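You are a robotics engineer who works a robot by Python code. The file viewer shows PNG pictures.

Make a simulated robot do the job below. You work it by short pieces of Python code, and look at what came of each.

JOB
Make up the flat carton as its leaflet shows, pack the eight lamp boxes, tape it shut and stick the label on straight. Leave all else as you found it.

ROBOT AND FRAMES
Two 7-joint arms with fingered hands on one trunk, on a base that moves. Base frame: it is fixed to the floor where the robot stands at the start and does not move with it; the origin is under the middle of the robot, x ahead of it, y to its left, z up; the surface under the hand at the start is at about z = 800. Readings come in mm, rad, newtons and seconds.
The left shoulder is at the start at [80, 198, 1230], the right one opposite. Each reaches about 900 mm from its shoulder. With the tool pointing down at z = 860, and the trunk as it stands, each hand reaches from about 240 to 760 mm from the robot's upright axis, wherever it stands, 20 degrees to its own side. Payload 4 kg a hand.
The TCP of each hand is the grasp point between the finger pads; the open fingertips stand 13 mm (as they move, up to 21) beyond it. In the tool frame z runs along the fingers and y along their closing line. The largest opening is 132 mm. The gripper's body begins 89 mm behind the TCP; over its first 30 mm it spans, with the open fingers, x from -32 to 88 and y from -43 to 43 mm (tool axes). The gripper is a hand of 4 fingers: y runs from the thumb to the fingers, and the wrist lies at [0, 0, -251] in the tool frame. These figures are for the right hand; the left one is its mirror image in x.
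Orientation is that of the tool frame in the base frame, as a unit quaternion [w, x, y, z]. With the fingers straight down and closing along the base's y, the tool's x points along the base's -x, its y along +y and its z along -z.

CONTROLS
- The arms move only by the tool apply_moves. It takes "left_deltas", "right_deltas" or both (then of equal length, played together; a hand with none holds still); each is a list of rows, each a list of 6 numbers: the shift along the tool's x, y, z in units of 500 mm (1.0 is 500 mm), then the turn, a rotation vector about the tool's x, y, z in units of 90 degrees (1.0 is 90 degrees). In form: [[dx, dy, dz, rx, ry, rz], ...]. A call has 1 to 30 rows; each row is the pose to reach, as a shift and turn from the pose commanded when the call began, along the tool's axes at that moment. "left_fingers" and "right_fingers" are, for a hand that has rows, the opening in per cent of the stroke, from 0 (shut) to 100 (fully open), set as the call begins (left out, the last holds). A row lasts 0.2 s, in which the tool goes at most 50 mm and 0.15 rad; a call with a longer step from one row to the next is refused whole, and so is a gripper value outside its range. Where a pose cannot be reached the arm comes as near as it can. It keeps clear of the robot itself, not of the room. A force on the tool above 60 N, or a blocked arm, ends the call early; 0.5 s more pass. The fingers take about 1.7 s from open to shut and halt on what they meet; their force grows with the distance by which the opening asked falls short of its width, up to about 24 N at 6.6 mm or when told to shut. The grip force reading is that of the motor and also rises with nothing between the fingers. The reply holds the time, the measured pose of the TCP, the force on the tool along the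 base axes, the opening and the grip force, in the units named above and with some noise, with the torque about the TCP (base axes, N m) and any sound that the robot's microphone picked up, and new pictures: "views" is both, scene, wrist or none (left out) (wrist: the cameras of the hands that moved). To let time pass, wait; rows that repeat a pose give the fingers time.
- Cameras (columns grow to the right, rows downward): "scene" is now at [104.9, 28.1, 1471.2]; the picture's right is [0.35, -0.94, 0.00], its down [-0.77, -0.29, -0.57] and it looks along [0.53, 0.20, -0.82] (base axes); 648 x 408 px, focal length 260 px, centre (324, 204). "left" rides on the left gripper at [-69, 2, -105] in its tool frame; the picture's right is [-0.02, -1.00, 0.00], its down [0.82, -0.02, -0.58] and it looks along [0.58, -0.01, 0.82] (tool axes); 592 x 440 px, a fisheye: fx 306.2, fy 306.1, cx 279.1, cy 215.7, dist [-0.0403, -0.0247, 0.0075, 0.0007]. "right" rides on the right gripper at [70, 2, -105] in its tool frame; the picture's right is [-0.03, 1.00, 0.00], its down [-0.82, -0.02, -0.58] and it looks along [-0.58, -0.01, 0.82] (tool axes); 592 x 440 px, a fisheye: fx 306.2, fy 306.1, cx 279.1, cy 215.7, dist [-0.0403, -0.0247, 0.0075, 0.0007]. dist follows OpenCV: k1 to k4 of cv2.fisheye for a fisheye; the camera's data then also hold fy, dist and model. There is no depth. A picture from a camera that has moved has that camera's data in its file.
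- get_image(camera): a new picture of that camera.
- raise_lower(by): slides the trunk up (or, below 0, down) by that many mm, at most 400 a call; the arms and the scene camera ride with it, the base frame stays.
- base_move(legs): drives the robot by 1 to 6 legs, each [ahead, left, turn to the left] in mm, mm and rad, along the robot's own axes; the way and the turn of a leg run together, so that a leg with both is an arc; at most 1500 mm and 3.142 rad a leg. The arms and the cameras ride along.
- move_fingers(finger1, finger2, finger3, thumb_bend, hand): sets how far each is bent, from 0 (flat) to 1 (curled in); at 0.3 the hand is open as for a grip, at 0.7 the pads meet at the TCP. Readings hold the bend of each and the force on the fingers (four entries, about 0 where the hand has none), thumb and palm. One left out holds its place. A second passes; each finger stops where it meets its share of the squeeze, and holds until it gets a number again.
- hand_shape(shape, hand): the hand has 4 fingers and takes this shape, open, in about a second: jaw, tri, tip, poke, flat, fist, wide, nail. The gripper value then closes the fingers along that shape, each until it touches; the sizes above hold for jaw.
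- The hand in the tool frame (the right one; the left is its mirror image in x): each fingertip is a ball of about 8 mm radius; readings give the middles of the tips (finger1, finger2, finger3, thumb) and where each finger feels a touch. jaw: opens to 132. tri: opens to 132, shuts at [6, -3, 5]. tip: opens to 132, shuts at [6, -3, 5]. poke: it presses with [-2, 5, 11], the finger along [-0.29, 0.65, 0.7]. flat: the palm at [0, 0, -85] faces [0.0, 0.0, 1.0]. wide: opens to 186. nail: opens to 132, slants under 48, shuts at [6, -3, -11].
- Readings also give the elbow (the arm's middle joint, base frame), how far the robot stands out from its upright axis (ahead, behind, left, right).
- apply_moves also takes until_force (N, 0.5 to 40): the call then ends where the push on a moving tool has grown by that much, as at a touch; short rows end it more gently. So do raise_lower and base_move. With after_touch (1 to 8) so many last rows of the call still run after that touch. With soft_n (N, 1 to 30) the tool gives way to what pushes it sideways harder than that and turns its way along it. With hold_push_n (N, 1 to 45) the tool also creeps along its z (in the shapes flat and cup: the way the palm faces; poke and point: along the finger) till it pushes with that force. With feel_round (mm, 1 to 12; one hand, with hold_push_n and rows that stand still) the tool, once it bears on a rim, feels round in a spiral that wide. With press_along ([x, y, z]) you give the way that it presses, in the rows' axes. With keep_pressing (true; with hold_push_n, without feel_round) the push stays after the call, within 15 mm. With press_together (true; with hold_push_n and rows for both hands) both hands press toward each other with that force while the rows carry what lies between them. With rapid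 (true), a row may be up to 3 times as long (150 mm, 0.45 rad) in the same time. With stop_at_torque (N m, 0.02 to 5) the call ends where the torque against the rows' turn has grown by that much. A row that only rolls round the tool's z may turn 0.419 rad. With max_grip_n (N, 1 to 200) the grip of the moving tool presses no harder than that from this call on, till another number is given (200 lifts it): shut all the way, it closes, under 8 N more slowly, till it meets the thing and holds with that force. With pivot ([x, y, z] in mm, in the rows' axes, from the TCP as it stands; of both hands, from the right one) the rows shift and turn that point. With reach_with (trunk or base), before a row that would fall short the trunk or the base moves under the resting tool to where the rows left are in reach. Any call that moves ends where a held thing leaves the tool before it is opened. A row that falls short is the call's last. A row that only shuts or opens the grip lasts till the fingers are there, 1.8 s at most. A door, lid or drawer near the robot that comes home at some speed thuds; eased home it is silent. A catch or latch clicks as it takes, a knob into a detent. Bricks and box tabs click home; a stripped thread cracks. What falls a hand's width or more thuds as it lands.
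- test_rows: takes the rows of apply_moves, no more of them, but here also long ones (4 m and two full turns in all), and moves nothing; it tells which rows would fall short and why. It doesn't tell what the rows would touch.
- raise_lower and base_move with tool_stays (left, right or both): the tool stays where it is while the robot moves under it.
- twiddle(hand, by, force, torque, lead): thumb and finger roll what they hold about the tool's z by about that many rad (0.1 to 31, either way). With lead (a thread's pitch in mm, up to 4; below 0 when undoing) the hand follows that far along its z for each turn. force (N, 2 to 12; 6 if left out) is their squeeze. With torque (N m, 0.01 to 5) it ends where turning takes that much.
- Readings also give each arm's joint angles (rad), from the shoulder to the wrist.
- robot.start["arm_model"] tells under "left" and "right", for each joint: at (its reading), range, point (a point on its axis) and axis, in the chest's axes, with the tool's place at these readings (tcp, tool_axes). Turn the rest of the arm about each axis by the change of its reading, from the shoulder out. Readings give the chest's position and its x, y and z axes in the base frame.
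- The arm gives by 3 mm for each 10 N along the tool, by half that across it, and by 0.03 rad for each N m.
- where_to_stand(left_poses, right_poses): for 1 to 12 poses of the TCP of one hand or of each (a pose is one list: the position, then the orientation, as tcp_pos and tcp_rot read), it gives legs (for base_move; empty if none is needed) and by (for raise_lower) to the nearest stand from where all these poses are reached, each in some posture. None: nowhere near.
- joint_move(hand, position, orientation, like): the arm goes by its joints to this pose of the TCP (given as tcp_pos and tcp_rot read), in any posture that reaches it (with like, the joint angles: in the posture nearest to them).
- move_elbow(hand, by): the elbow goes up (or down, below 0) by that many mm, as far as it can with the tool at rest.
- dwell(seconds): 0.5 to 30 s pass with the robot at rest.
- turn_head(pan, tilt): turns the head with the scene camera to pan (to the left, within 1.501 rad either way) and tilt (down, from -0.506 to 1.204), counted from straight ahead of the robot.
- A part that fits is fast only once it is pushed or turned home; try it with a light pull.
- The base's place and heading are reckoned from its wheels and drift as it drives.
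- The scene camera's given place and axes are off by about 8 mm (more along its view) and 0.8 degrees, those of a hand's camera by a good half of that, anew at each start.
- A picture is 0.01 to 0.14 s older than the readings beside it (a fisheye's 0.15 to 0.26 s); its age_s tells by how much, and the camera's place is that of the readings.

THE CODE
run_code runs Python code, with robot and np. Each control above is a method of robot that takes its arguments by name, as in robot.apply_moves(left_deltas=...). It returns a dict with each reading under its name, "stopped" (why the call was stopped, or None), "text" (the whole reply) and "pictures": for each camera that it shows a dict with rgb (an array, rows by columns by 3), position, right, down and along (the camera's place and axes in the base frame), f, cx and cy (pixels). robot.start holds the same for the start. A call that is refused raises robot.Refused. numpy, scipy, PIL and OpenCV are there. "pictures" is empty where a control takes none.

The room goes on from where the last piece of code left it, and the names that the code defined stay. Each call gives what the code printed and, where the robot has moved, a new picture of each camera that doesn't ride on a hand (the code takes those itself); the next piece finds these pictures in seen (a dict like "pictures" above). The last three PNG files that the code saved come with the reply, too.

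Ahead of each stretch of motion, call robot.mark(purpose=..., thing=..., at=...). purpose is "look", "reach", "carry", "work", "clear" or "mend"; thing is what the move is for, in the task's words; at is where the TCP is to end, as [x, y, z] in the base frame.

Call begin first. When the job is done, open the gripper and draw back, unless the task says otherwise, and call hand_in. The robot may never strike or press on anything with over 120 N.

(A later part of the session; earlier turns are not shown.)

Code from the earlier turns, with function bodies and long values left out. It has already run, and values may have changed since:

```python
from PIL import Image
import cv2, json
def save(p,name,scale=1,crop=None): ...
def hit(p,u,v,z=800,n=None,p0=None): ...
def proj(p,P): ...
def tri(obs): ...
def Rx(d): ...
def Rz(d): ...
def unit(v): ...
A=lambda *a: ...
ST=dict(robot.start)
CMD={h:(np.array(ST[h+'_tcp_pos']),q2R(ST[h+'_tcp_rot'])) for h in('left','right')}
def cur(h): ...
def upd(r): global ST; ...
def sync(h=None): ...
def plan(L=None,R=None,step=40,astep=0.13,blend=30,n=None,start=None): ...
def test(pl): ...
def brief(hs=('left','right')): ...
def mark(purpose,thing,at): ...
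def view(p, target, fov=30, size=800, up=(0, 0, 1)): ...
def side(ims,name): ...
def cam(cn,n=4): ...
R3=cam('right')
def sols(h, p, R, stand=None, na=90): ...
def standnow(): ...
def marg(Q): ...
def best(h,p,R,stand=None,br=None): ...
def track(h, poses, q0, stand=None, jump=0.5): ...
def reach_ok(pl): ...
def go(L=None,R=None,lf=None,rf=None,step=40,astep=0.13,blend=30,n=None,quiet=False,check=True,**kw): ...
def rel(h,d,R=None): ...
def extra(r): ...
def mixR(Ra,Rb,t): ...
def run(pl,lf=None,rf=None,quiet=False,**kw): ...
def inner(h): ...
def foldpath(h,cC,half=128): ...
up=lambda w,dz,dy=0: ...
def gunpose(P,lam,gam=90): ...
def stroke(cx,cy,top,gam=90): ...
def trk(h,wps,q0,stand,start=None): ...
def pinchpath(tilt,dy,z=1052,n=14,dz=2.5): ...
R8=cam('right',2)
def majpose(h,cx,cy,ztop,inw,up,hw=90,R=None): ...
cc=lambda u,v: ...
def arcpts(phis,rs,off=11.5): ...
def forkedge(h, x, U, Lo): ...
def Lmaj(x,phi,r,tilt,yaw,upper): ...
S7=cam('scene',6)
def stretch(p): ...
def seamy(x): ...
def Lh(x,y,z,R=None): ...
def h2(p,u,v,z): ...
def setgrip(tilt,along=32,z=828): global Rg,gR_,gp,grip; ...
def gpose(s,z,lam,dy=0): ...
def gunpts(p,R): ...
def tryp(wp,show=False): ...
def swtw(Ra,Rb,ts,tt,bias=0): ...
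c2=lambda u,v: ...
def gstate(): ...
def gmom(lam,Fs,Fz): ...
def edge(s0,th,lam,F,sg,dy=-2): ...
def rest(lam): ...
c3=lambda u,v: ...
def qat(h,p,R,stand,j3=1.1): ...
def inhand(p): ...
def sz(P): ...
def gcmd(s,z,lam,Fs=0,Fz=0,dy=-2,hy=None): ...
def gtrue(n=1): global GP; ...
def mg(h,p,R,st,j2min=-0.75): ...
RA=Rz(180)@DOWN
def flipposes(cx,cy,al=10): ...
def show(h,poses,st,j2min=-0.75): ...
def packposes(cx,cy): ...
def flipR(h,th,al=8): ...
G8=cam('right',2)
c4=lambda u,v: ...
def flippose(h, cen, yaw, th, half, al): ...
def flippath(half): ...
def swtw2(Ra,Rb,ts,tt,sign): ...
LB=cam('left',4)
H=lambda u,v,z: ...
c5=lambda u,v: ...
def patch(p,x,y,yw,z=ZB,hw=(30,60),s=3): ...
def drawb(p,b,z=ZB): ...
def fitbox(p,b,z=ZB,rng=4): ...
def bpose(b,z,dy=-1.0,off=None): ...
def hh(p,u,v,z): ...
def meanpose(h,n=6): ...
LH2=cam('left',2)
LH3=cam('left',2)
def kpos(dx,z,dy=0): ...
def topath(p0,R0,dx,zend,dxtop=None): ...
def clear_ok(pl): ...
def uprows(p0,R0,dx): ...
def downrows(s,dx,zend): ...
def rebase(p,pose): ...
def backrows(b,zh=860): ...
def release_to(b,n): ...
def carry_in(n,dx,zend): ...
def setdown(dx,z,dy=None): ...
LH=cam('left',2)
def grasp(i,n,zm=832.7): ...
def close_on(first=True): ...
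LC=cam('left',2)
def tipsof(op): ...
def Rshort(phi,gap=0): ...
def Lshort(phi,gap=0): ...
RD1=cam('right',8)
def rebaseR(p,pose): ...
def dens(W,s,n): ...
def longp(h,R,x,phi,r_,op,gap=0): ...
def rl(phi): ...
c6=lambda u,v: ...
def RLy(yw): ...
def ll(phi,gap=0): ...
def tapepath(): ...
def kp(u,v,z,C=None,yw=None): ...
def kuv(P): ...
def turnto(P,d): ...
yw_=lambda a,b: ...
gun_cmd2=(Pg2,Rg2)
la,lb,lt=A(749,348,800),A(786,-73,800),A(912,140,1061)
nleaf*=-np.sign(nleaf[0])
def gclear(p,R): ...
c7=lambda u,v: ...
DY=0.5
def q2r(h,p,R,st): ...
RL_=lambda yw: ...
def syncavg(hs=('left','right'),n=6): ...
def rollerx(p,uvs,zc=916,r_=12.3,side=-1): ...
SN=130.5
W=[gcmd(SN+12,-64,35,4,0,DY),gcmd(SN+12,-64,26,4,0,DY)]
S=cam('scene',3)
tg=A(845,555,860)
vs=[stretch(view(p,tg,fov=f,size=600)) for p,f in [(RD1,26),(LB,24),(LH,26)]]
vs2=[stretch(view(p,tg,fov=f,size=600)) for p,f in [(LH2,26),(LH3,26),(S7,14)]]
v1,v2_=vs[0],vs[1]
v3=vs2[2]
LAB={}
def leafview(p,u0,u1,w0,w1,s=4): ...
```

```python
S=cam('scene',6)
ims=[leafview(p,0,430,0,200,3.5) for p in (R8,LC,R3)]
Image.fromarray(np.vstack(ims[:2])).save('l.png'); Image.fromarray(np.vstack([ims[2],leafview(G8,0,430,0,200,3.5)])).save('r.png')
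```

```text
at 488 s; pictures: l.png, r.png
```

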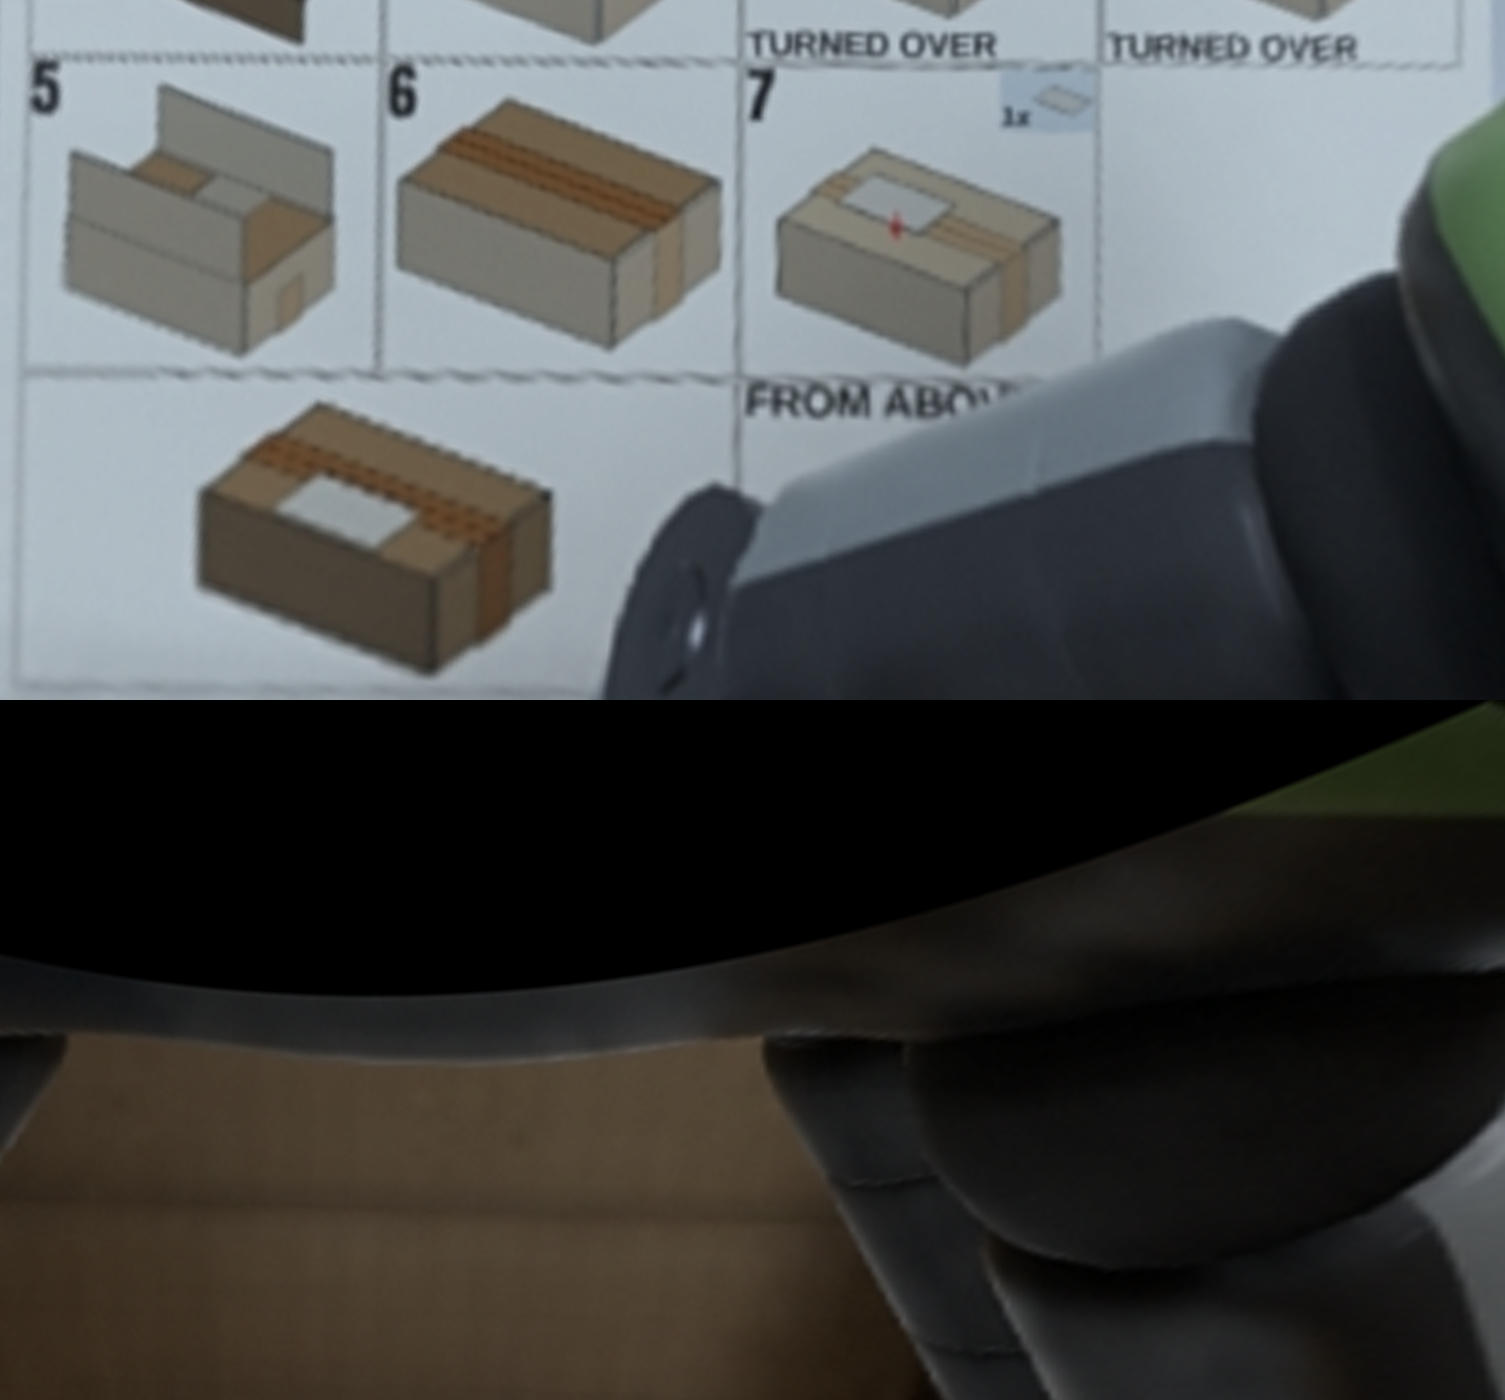

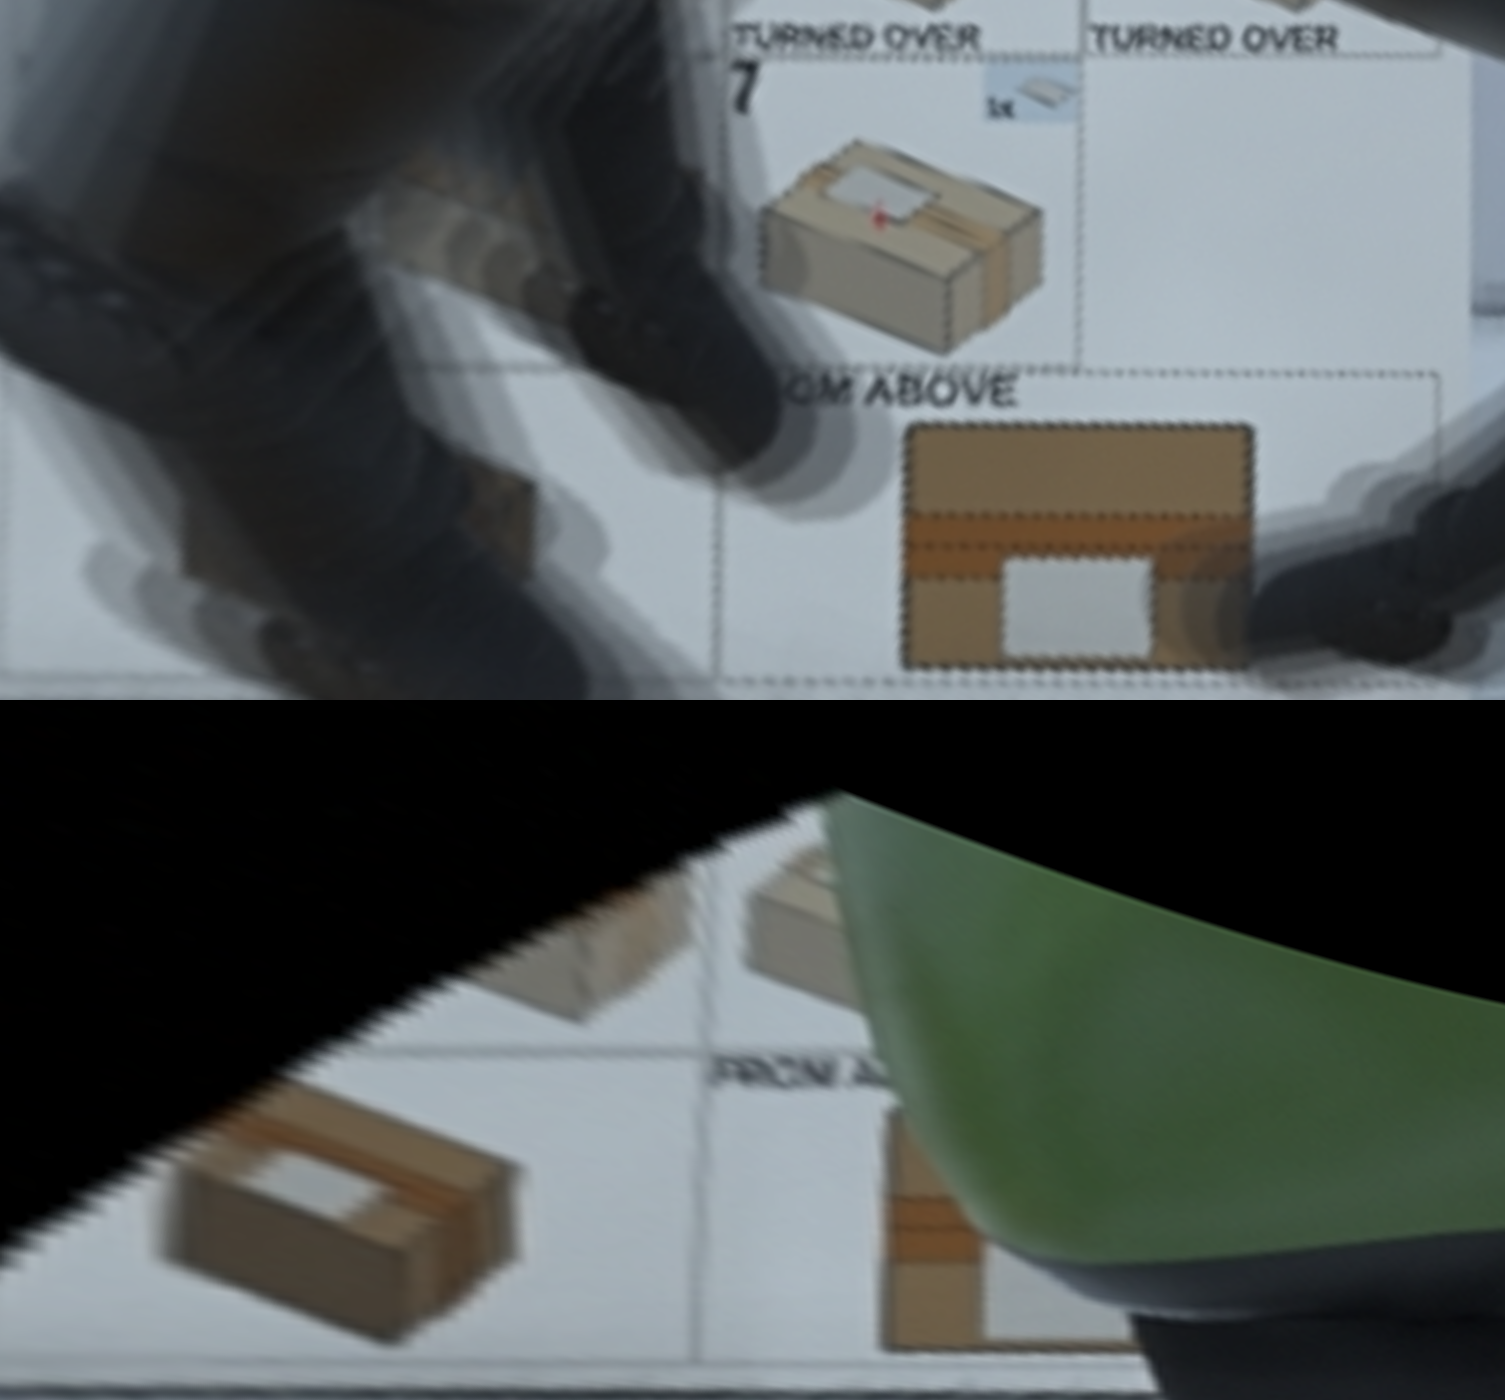

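```python
def RF(yaw,pitch,flip=False):
    R=Rz(90+yaw)@Rx(-(90-pitch))@RA
    return R@Rz(180) if flip else R
print(RF(0,19).round(2))
LN=(LAB['NL']+LAB['NR'])/2; LE=Rz(11.3)@A(1,0,0); print(LN)
for flip in (False,True):
    Rk=RF(11.3,10,flip); Pk=LN+LE*6
    print('flip',flip)
    for st in [(50,209,0,1301),(50,209,0,1200),(-50,209,0,1150),(-100,209,0,1100)]:
        print('  pick',st,best('left',Pk,Rk,st))
    for y in (289,197):
      for st in [(-100,209,0,1301),(-150,209,0,1301),(-150,120,0,1301),(-100,209,0,1400),(-50,209,0,1400),(0,120,0,1400)]:
        print('  place',y,st,best('left',A(462,y,939),RF(0,19,flip),st))
print(ST['left_joint angles'])
```

```text
[[ 0.    0.33  0.95]
 [ 1.   -0.   -0.  ]
 [ 0.    0.95 -0.33]]
[783.09614439 540.40103823 873.55549149]
flip False
  pick (50, 209, 0, 1301) {1: (0.75, array([ 0.2 ,  0.07,  0.52,  0.78, -0.26,  0.03,  0.24])), -1: (0.81, array([ 0.2 ,  0.13,  0.36,  0.92,  0.65, -0.01, -0.64]))}
  pick (50, 209, 0, 1200) {1: (0.21, array([ 0.2 , -0.22,  1.38,  0.24, -2.5 ,  0.01,  2.49])), -1: (0.98, array([ 0.2 , -0.02,  0.62,  1.11,  0.11, -0.35,  0.07]))}
  pick (-50, 209, 0, 1150) {1: (0.1, array([ 0.17,  0.32,  0.98,  0.18,  2.76,  0.1 , -2.81])), -1: (0.82, array([ 0.17,  0.42,  0.43,  0.85, -0.01, -0.36,  0.19]))}
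  pick (-100, 209, 0, 1100) {1: (0.1, array([ 0.15,  0.64,  0.75,  0.13,  2.75,  0.15, -2.81])), -1: (0.64, array([ 0.15,  0.68,  0.35,  0.68, -0.06, -0.36,  0.24]))}
  place 289 (-100, 209, 0, 1301) {1: (0.38, array([-0.45, -0.62,  0.79,  1.57,  2.22,  0.77, -2.58])), -1: (0.63, array([-0.45, -0.32,  0.24,  1.93, -0.41, -0.88,  0.88]))}
  place 289 (-150, 209, 0, 1301) {1: (0.4, array([-0.38, -0.6 ,  1.06,  1.21,  2.26,  0.66, -2.56])), -1: (0.72, array([-0.38, -0.19,  0.26,  1.78, -0.34, -0.83,  0.79]))}
  place 289 (-150, 120, 0, 1301) {1: (0.11, array([-0.1 , -0.87,  1.46,  0.93,  2.74,  0.34, -2.89])), -1: (0.73, array([-0.1 , -0.26,  0.27,  1.84,  0.03, -0.72,  0.34]))}
  place 289 (-100, 209, 0, 1400) {1: (0.64, array([-0.45, -0.36,  0.31,  1.56,  2.02,  0.6 , -2.24])), -1: (0.64, array([-0.45, -0.36,  0.31,  1.56, -0.82, -0.6 ,  1.21]))}
  place 289 (-50, 209, 0, 1400) {1: (0.57, array([-0.54, -0.39,  0.12,  1.79,  1.92,  0.69, -2.17])), -1: (0.57, array([-0.54, -0.39,  0.12,  1.79, -0.87, -0.69,  1.33]))}
  place 289 (0, 120, 0, 1400) {1: (0.37, array([-0.19, -0.52, -0.08,  2.04,  2.34,  0.32, -2.45])), -1: (0.37, array([-0.19, -0.52, -0.08,  2.04, -0.64, -0.32,  0.85]))}
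  place 197 (-100, 209, 0, 1301) {1: (0.55, array([-0.71, -0.39,  0.66,  1.5 ,  1.95,  1.03, -2.45])), -1: (0.71, array([-0.71, -0.18,  0.26,  1.77, -0.58, -1.08,  1.19]))}
  place 197 (-150, 209, 0, 1301) {1: (0.6, array([-0.62, -0.36,  0.89,  1.18,  2.  ,  0.89, -2.4 ])), -1: (0.86, array([-0.62, -0.13,  0.4 ,  1.54, -0.57, -0.97,  1.12]))}
  place 197 (-150, 120, 0, 1301) {1: (0.4, array([-0.39, -0.54,  0.94,  1.3 ,  2.28,  0.7 , -2.6 ])), -1: (0.72, array([-0.39, -0.19,  0.26,  1.78, -0.35, -0.84,  0.8 ]))}
  place 197 (-100, 209, 0, 1400) {1: (0.78, array([-0.71, -0.21,  0.33,  1.4 ,  1.78,  0.86, -2.09])), -1: (0.78, array([-0.71, -0.21,  0.33,  1.4 , -0.91, -0.86,  1.5 ]))}
  place 197 (-50, 209, 0, 1400) {1: (0.68, array([-0.82, -0.32,  0.33,  1.51,  1.71,  0.99, -2.06])), -1: (0.68, array([-0.82, -0.32,  0.33,  1.51, -0.91, -0.99,  1.6 ]))}
  place 197 (0, 120, 0, 1400) {1: (0.49, array([-0.69, -0.51,  0.14,  1.86,  1.76,  0.83, -2.04])), -1: (0.49, array([-0.69, -0.51,  0.14,  1.86, -0.95, -0.83,  1.53]))}
flip True
  pick (50, 209, 0, 1301) {1: (0.36, array([ 0.2 ,  0.13,  0.36,  0.92, -2.5 ,  0.01, -0.65])), -1: (0.5, array([ 0.2 ,  0.13,  0.36,  0.92,  0.65, -0.01,  2.5 ]))}
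  pick (50, 209, 0, 1200) {1: (0.21, array([ 0.2 , -0.22,  1.38,  0.24, -2.5 ,  0.01, -0.65])), -1: (0.21, array([ 0.2 , -0.22,  1.38,  0.24,  0.65, -0.01,  2.5 ]))}
  pick (-50, 209, 0, 1150) {1: (0.1, array([0.17, 0.32, 0.98, 0.18, 2.76, 0.1 , 0.33])), -1: (0.15, array([ 0.17,  0.32,  0.92,  0.28, -0.22, -0.14, -2.85]))}
  pick (-100, 209, 0, 1100) {1: (0.1, array([0.15, 0.64, 0.75, 0.13, 2.75, 0.15, 0.33])), -1: (0.19, array([ 0.15,  0.63,  0.7 ,  0.23, -0.23, -0.19, -2.81]))}
  place 289 (-100, 209, 0, 1301) {1: (0.59, array([-0.45, -0.32,  0.24,  1.93,  2.27,  0.88,  0.42])), -1: (0.63, array([-0.45, -0.32,  0.24,  1.93, -0.41, -0.88, -2.26]))}
  place 289 (-150, 209, 0, 1301) {1: (0.53, array([-0.38, -0.4 ,  0.67,  1.51,  2.33,  0.76,  0.44])), -1: (0.67, array([-0.38, -0.31,  0.49,  1.63, -0.38, -0.8 , -2.33]))}
  place 289 (-150, 120, 0, 1301) {1: (0.12, array([-0.1 , -0.87,  1.46,  0.93,  2.74,  0.34,  0.25])), -1: (0.23, array([-0.1 , -0.73,  1.17,  1.19, -0.12, -0.46, -2.78]))}
  place 289 (-100, 209, 0, 1400) {1: (0.64, array([-0.45, -0.36,  0.31,  1.56,  2.02,  0.6 ,  0.9 ])), -1: (0.64, array([-0.45, -0.36,  0.31,  1.56, -0.82, -0.6 , -1.93]))}
  place 289 (-50, 209, 0, 1400) {1: (0.57, array([-0.54, -0.39,  0.12,  1.79,  1.92,  0.69,  0.97])), -1: (0.57, array([-0.54, -0.39,  0.12,  1.79, -0.87, -0.69, -1.81]))}
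  place 289 (0, 120, 0, 1400) {1: (0.37, array([-0.19, -0.52, -0.08,  2.04,  2.34,  0.32,  0.69])), -1: (0.37, array([-0.19, -0.52, -0.08,  2.04, -0.64, -0.32, -2.29]))}
  place 197 (-100, 209, 0, 1301) {1: (0.71, array([-0.71, -0.18,  0.26,  1.77,  1.97,  1.08,  0.6 ])), -1: (0.71, array([-0.71, -0.18,  0.26,  1.77, -0.58, -1.08, -1.95]))}
  place 197 (-150, 209, 0, 1301) {1: (0.81, array([-0.62, -0.13,  0.4 ,  1.54,  2.05,  0.97,  0.6 ])), -1: (0.86, array([-0.62, -0.13,  0.4 ,  1.54, -0.57, -0.97, -2.03]))}
  place 197 (-150, 120, 0, 1301) {1: (0.54, array([-0.39, -0.4 ,  0.67,  1.51,  2.32,  0.77,  0.45])), -1: (0.68, array([-0.39, -0.31,  0.49,  1.63, -0.39, -0.8 , -2.32]))}
  place 197 (-100, 209, 0, 1400) {1: (0.78, array([-0.71, -0.21,  0.33,  1.4 ,  1.78,  0.86,  1.05])), -1: (0.78, array([-0.71, -0.21,  0.33,  1.4 , -0.91, -0.86, -1.64]))}
  place 197 (-50, 209, 0, 1400) {1: (0.68, array([-0.82, -0.32,  0.33,  1.51,  1.71,  0.99,  1.08])), -1: (0.68, array([-0.82, -0.32,  0.33,  1.51, -0.91, -0.99, -1.54]))}
  place 197 (0, 120, 0, 1400) {1: (0.49, array([-0.69, -0.51,  0.14,  1.86,  1.76,  0.83,  1.1 ])), -1: (0.49, array([-0.69, -0.51,  0.14,  1.86, -0.95, -0.83, -1.61]))}
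[0.075, 0.389, 0.902, 0.365, 1.134, -1.773, -0.752]
at 488 s; pictures: none, as the robot has not moved
```

```python
def qtab(h,p,R,st):
    Q=sols(h,p,R,st); Q=Q[(Q[:,5]<0)&(marg(Q)>0.05)]
    Q=Q[np.argsort(Q[:,1:4].sum(1))]
    return Q[np.linspace(0,len(Q)-1,4).round().astype(int)].round(2) if len(Q) else None
for pitch in (12,19):
  for st in [(50,209,0,1301),(50,209,0,1230)]:
    print(pitch,st); print(qtab('left',LN+LE*6,RF(11.3,pitch),st))
print('place'); 
for st in [(-150,209,0,1301),(-180,209,0,1230)]: print(st); print(qtab('left',A(462,289,939),RF(0,19),st))
Rn=gpose(172,-55,32,DY)[1]; Rg2=gun_cmd2[1]
PGh=gun_cmd2[0]+A(-250,0,90)
WR=[gpose(166,-62,30,DY),gpose(178,-40,32,DY),(A(262,120,1085),swtw(Rg2,Rn,.85,.87,15)),(A(320,-80,1050),swtw(Rg2,Rn,.45,.5,22)),(A(380,-220,960),swtw(Rg2,Rn,.1,.13,6)),(PGh,Rg2)]
PLh=LN+LE*(-65)+A(-250,0,28)
WL=[rel('left',(0,4,28)),(A(470,400,965),mixR(CMD['left'][1],RF(11.3,19),.35)),(A(468,490,935),mixR(CMD['left'][1],RF(11.3,19),.8)),(PLh,RF(11.3,19))]
pl=plan(L=WL,R=WR,step=36,astep=0.11,blend=40)
for p,R in pl['right'][::2]: print(p.round(),gclear(p,R),gunpts(p,R)['roller'].round())
print(len(pl['right']),test(pl))
for h in pl:
    m,path=track(h,pl[h],ST[h+'_joint angles']); print(m); print(path[::3] if m>-5 else path)
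```

```text
12 (50, 209, 0, 1301)
[[ 0.2   0.03  0.62  0.71  0.77 -0.01 -0.77]
 [ 0.2   0.08  0.49  0.84  0.17 -0.05 -0.14]
 [ 0.2   0.14  0.32  0.98  0.11 -0.09 -0.06]
 [ 0.2   0.26  0.05  1.17  0.09 -0.14 -0.03]]
12 (50, 209, 0, 1230)
[[ 0.2  -0.18  1.29  0.26  0.77 -0.01 -0.77]
 [ 0.2  -0.16  1.07  0.57  0.09 -0.14 -0.03]
 [ 0.2  -0.07  0.76  0.9   0.1  -0.27  0.04]
 [ 0.2   0.15  0.23  1.32  0.12 -0.39  0.08]]
19 (50, 209, 0, 1301)
[[ 0.2  -0.04  1.11  0.19  0.35 -0.02 -0.34]
 [ 0.2  -0.04  0.9   0.5   0.09 -0.15 -0.02]
 [ 0.2   0.01  0.71  0.73  0.09 -0.24  0.02]
 [ 0.2   0.2   0.21  1.14  0.11 -0.36  0.07]]
19 (50, 209, 0, 1230)
[[ 0.2  -0.17  1.39  0.18  0.09 -0.19  0.01]
 [ 0.2  -0.15  1.11  0.6   0.11 -0.36  0.07]
 [ 0.2  -0.01  0.67  1.05  0.15 -0.54  0.12]
 [ 0.2   0.4  -0.22  1.63  0.18 -0.67  0.16]]
place
(-150, 209, 0, 1301)
[[-0.38 -0.81  1.54  0.74 -0.83 -0.51  1.17]
 [-0.38 -0.7   1.27  1.02 -0.64 -0.59  1.  ]
 [-0.38 -0.48  0.81  1.4  -0.45 -0.72  0.86]
 [-0.38 -0.19  0.26  1.78 -0.34 -0.83  0.79]]
(-180, 209, 0, 1230)
[[-0.35 -0.71  1.54  0.87 -0.46 -0.67  0.84]
 [-0.35 -0.58  1.27  1.13 -0.34 -0.78  0.76]
 [-0.35 -0.34  0.81  1.5  -0.22 -0.93  0.7 ]
 [-0.35 -0.05  0.26  1.86 -0.14 -1.05  0.67]]
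[ 250.  245. 1021.] [363.  31.   7. 160.] [349. 244. 845.]
[ 241.  200. 1054.] [384.  73.   9. 189.] [350. 174. 887.]
[ 258.  137. 1077.] [386. 108.  34. 248.] [371.  77. 922.]
[ 276.   73. 1077.] [378. 128. 121. 312.] [395. -17. 942.]
[ 293.   14. 1066.] [368. 143. 165. 366.] [420. -98. 958.]
[ 310.  -45. 1056.] [396. 158. 214. 411.] [ 445. -172.  977.]
[ 327.  -95. 1039.] [378. 166. 247. 459.] [ 476. -219.  988.]
[ 342. -131. 1018.] [999. 160. 259. 493.] [ 510. -236.  985.]
[ 356. -165.  996.] [999. 151. 269. 514.] [ 539. -246.  977.]
[ 371. -199.  973.] [999. 139. 279. 537.] [ 565. -251.  966.]
[ 383. -227.  948.] [999. 119. 286. 556.] [ 584. -247.  947.]
[ 393. -248.  918.] [999.  89. 287. 569.] [ 593. -231.  917.]
23 every row is in reach
0.73
[[ 0.09  0.44  0.62  0.77  1.23 -1.97 -0.56]
 [ 0.15  0.31  0.61  1.02  1.22 -1.91 -0.46]
 [ 0.2   0.11  0.8   1.03  1.13 -1.72 -0.47]
 [ 0.24 -0.02  0.81  1.14  1.04 -1.53 -0.46]
 [ 0.26 -0.06  0.67  1.33  0.93 -1.34 -0.41]
 [ 0.26 -0.24  0.85  1.21  0.78 -1.03 -0.41]
 [ 0.25 -0.13  0.49  1.47  0.59 -0.86 -0.25]
 [ 0.22 -0.26  0.71  1.21  0.3  -0.52 -0.06]]
0.13
[[ 0.04 -0.3   0.81  1.2   2.21 -1.96  0.11]
 [ 0.26 -0.23  0.59  1.69  2.21 -2.13  0.42]
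 [ 0.45 -0.39  1.23  1.2   2.22 -2.43  0.41]
 [ 0.53 -0.25  1.52  0.73  2.1  -2.65  0.23]
 [ 0.56  0.01  1.51  0.42  1.79 -2.63 -0.15]
 [ 0.53  0.3   1.34  0.19  1.44 -2.5  -0.62]
 [ 0.51  0.5   1.06  0.2   1.11 -2.35 -1.04]
 [ 0.48  0.61  0.7   0.45  0.86 -2.25 -1.38]]
at 488 s; pictures: scene
```

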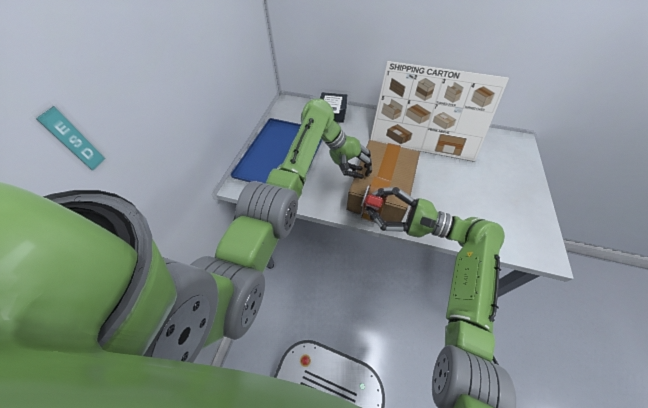

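```python
W=[gpose(166,-63,30,DY),gpose(186,-40,32,DY),(A(240,170,1070),swtw(Rg2,Rn,.93,.94,8))]
mark('clear','tape gun',W[-1][0])
r=go(R=W,step=25,astep=0.1,blend=15); brief(['left'])
S=cam('scene',4); save(S,'s.png',7,(320,130,460,260))
```

```text
> left_touch: [-, -, [17.4, -15.8, 10.8], [-20.9, -11.2, 13.5]]
  > right_touch: [[19.4, 13.3, 3.6], [-17.9, 11.9, 4.5], [-19.2, -10.5, 4.9], [17.6, -7.7, 4.6]]
  > stops so far: 5, the hardest at 68 N
R p [ 241.2  171.1 1068.9] err [ 1.2  1.1 -1.1] 0.004 F [0.5, -0.8, -4.0] M [0.07, 0.29, 0.01] op 16.7 ff [23.0, 21.3, 23.2, 0.1, 23.7, 0.0] q [ 0.26 -0.61  1.23  1.21  2.22 -2.12  0.22]
L p [471.9 313.9 922.8] err [ 4.  -0.8  7.4] 0.008 F [1.0, 0.6, 13.0] M [0.01, 0.05, 0.08] op 4.3 ff [0.0, 0.0, 5.7, 0.0, 6.6, 0.1] q [ 0.08  0.38  0.91  0.37  1.13 -1.78 -0.75]
at 490 s; pictures: scene, s.png
```

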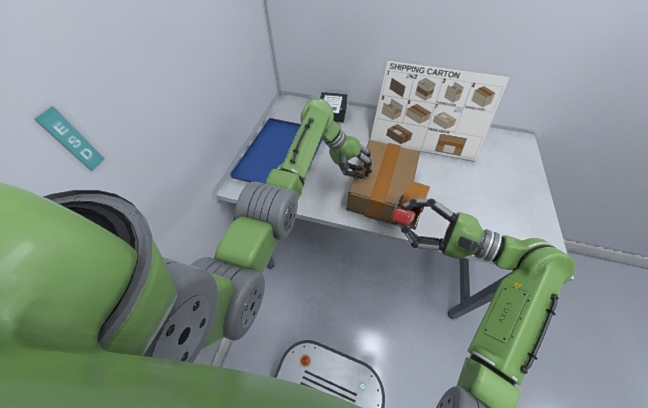

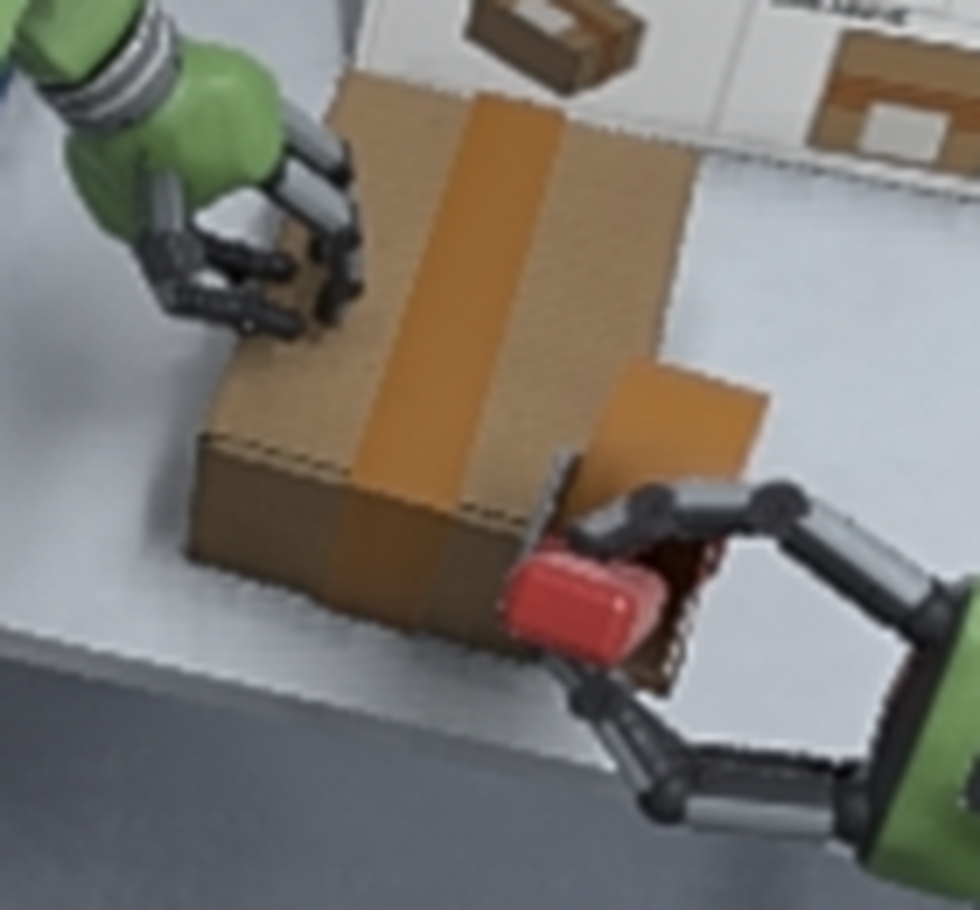

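```python
PGh=gun_cmd2[0]+A(-250,0,100)
WR=[(A(268,90,1085),swtw(Rg2,Rn,.8,.83,16)),(A(320,-80,1050),swtw(Rg2,Rn,.45,.5,22)),(A(380,-220,965),swtw(Rg2,Rn,.1,.13,6)),(PGh,Rg2)]
RK=RF(11.3,19); PLh=LN+LE*(-65)+A(-250,0,22+70)
WL=[rel('left',(0,4,30)),(A(472,400,975),mixR(CMD['left'][1],RK,.35)),(A(470,485,975),mixR(CMD['left'][1],RK,.8)),(PLh,RK)]
pl=plan(L=WL,R=WR,step=38,astep=0.115,blend=40)
print(len(pl['left']),[gclear(p,R)[:3].min() for p,R in pl['right']])
mark('carry','tape gun',gun_cmd2[0])
if reach_ok(pl): r=run(pl)
S=cam('scene',4); save(S,'s.png',7,(320,130,460,260))
```

```text
18 [np.float64(32.0), np.float64(88.0), np.float64(128.0), np.float64(140.0), np.float64(146.0), np.float64(154.0), np.float64(161.0), np.float64(166.0), np.float64(166.0), np.float64(164.0), np.float64(160.0), np.float64(156.0), np.float64(151.0), np.float64(145.0), np.float64(137.0), np.float64(127.0), np.float64(114.0), np.float64(99.0)]
  > right_touch: [[19.2, 14.2, 4.3], [-18.3, 13.5, 5.0], [-19.6, -9.8, 4.8], [18.5, -7.8, 3.2]]
  > stops so far: 5, the hardest at 68 N
L p [469.5 527.8 965.4] err [ 0.1  0.1 -0.2] 0.007 F [-0.2, 0.4, -0.1] M [-0.04, -0.01, 0.01] op 5.2 ff [0.0, 0.0, 0.1, 0.0, 0.0, 0.1] q [ 0.21 -0.49  1.19  0.99  0.17 -0.52  0.09]
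R p [ 394.2 -246.9  926.4] err [ 1.4  0.7 -1.6] 0.003 F [0.1, -0.1, -5.0] M [-0.16, 0.29, 0.01] op 17.3 ff [23.1, 22.2, 20.5, 0.0, 24.4, 0.0] q [ 0.47  0.82  0.06  1.05  0.97 -2.48 -1.31]
at 495 s; pictures: scene, s.png
```

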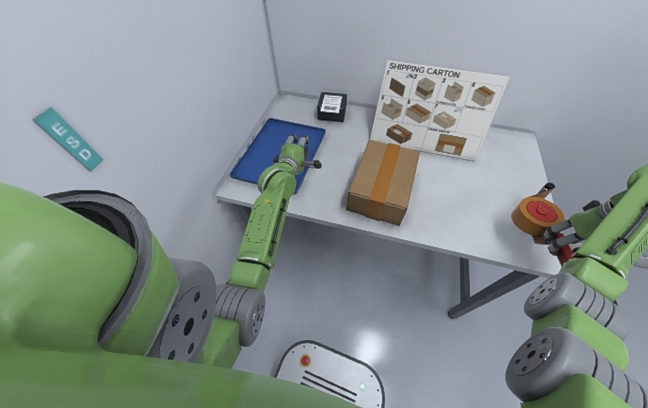

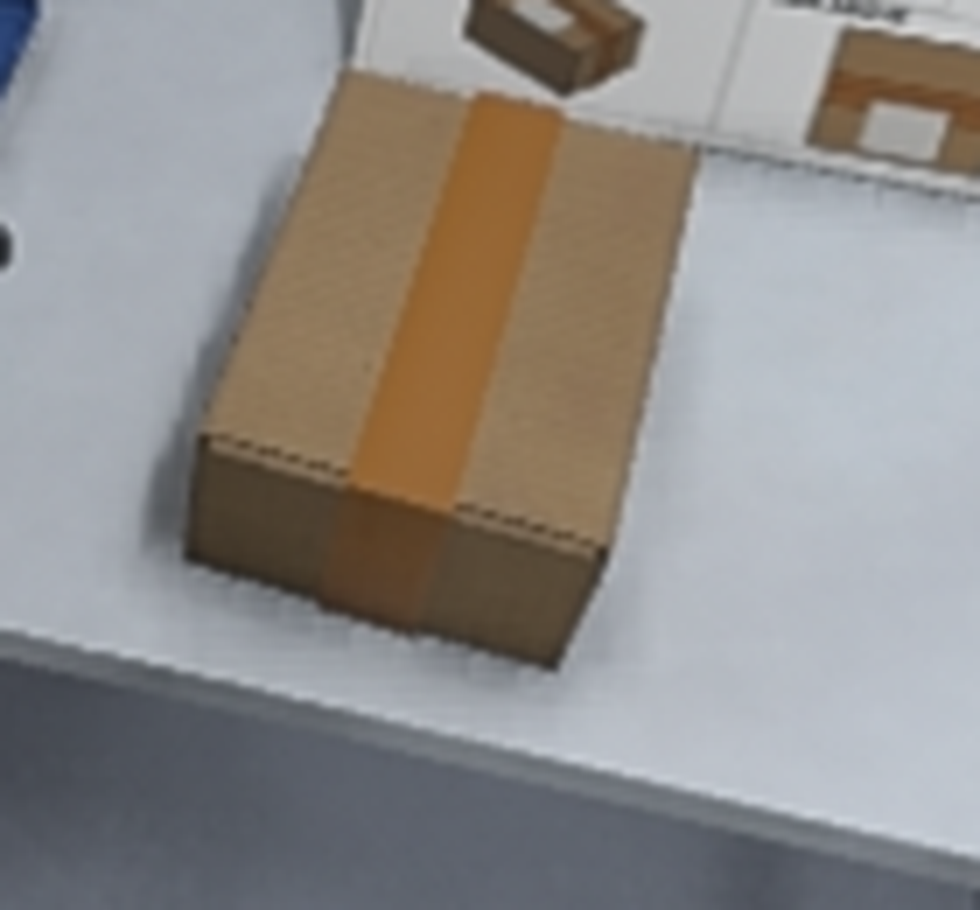

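```python
SC0=S
mark('carry','tape gun',gun_cmd2[0])
r=upd(robot.base_move(legs=[[250,0,0]])); extra(r); print(standnow()); sync(); brief()
S=cam('scene',4); Lp=cam('left',3); GP=cam('right',2); GP['tcp']=cur('right'); print(inhand(GP))
save(Lp,'l.png',2); save(GP,'r.png',2); SC1=S
```

```text
> right_touch: [[18.9, 13.5, 4.3], [-18.3, 12.9, 4.7], [-18.8, -9.1, 4.7], [18.4, -8.5, 4.3]]
  > stops so far: 5, the hardest at 68 N
(47.1, 207.7, 0.009099748822146573, 1304.5)
L p [710.1 534.1 964.3] err [0. 0. 0.] 0.000 F [-0.4, 0.0, 0.0] M [-0.01, 0.0, -0.02] op 5.2 ff [0.0, 0.0, 0.0, 0.0, 0.0, 0.0] q [ 0.21 -0.49  1.19  0.99  0.17 -0.52  0.09]
R p [ 641.7 -243.1  925.9] err [0. 0. 0.] 0.000 F [-0.2, 0.4, -3.2] M [-0.17, 0.32, 0.03] op 17.2 ff [22.4, 22.3, 21.0, 0.1, 23.7, 0.2] q [ 0.47  0.82  0.06  1.05  0.97 -2.48 -1.31]
(1.66, 3.12)
at 498 s; pictures: scene, l.png, r.png
```

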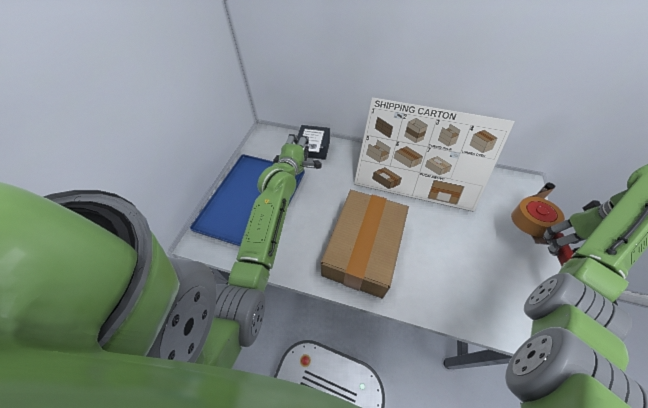

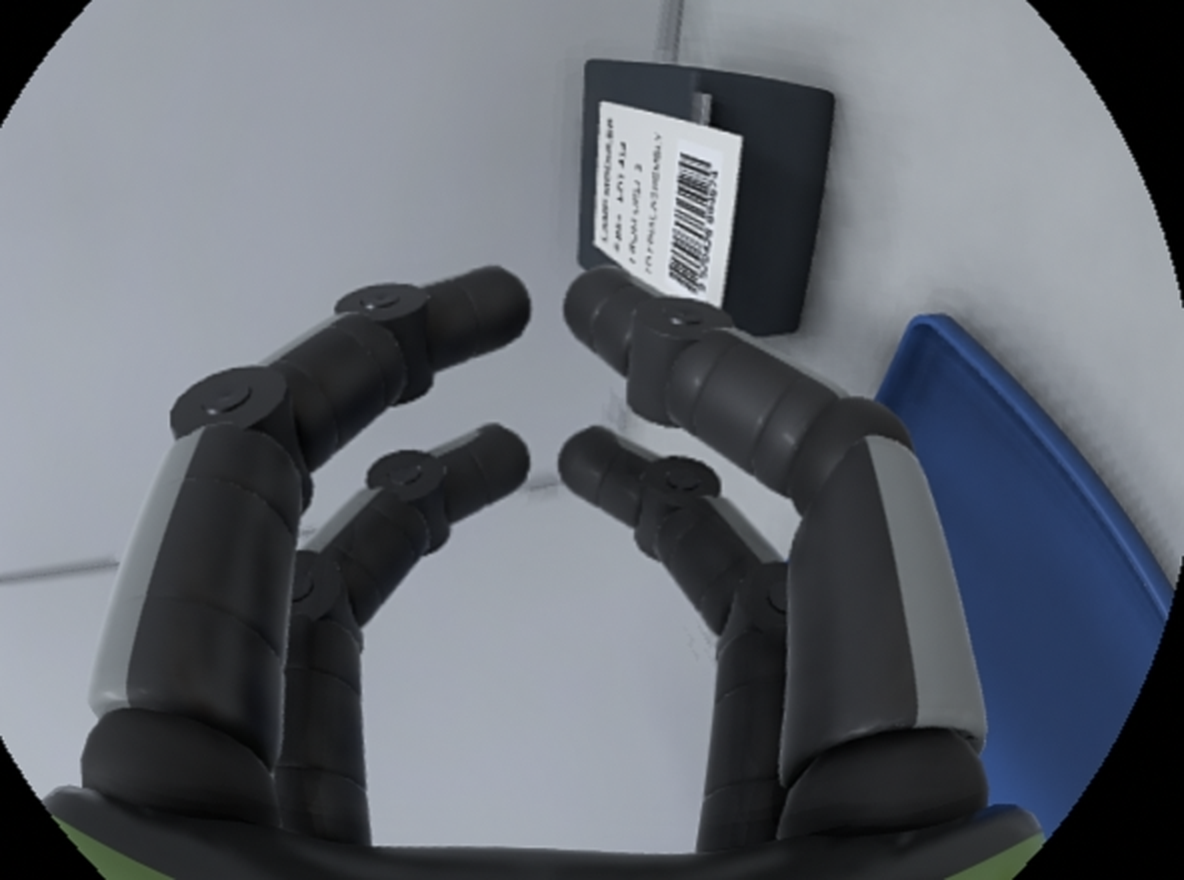

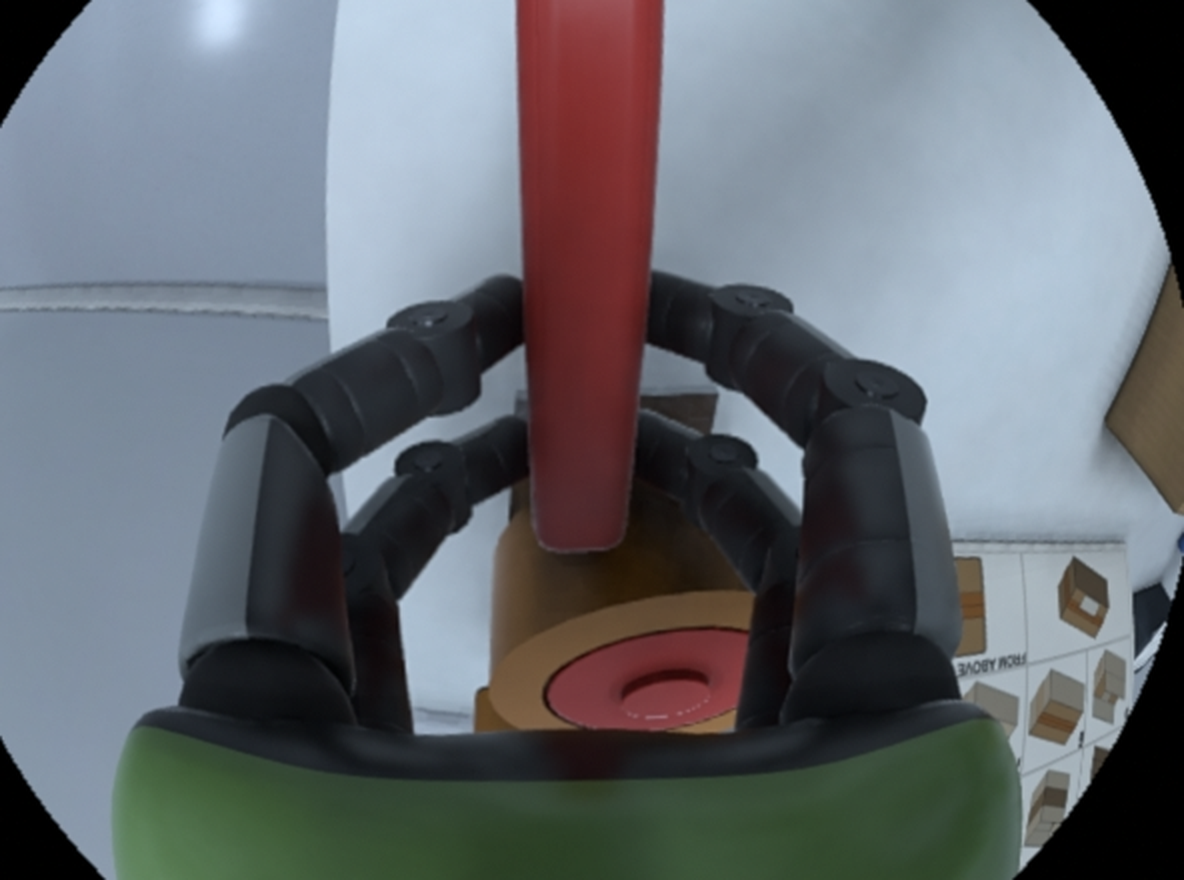

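```python
LP1=Lp; C1=cur('left')
mark('carry','tape gun',gun_cmd2[0])
r=upd(robot.raise_lower(by=-70)); extra(r); print(standnow())
for h in CMD: CMD[h]=(CMD[h][0]+A(0,0,-70),CMD[h][1])
brief()
S=cam('scene',4); LP2=cam('left',4); GP=cam('right',2)
save(LP2,'l.png',2); save(S,'s.png',6,(290,120,470,300))
```

```text
> right_touch: [[18.5, 14.2, 3.3], [-17.6, 12.6, 4.9], [-19.4, -8.9, 5.1], [17.8, -8.1, 3.8]]
  > stops so far: 5, the hardest at 68 N
(46.4, 209.9, 0.009099748822146573, 1235.1)
L p [711.8 533.2 895.5] err [ 1.7 -0.9  1.2] 0.000 F [-0.4, 0.7, -0.4] M [0.0, -0.02, -0.01] op 5.2 ff [0.0, 0.0, 0.0, 0.1, 0.1, 0.0] q [ 0.21 -0.49  1.18  1.    0.17 -0.52  0.09]
R p [ 641.3 -241.3  858.2] err [-0.4  1.8  2.3] 0.002 F [-0.2, 0.0, -4.8] M [-0.18, 0.32, -0.01] op 17.2 ff [22.2, 22.6, 21.2, 0.0, 23.3, 0.0] q [ 0.47  0.82  0.06  1.05  0.97 -2.48 -1.31]
at 499 s; pictures: scene, l.png, s.png
```

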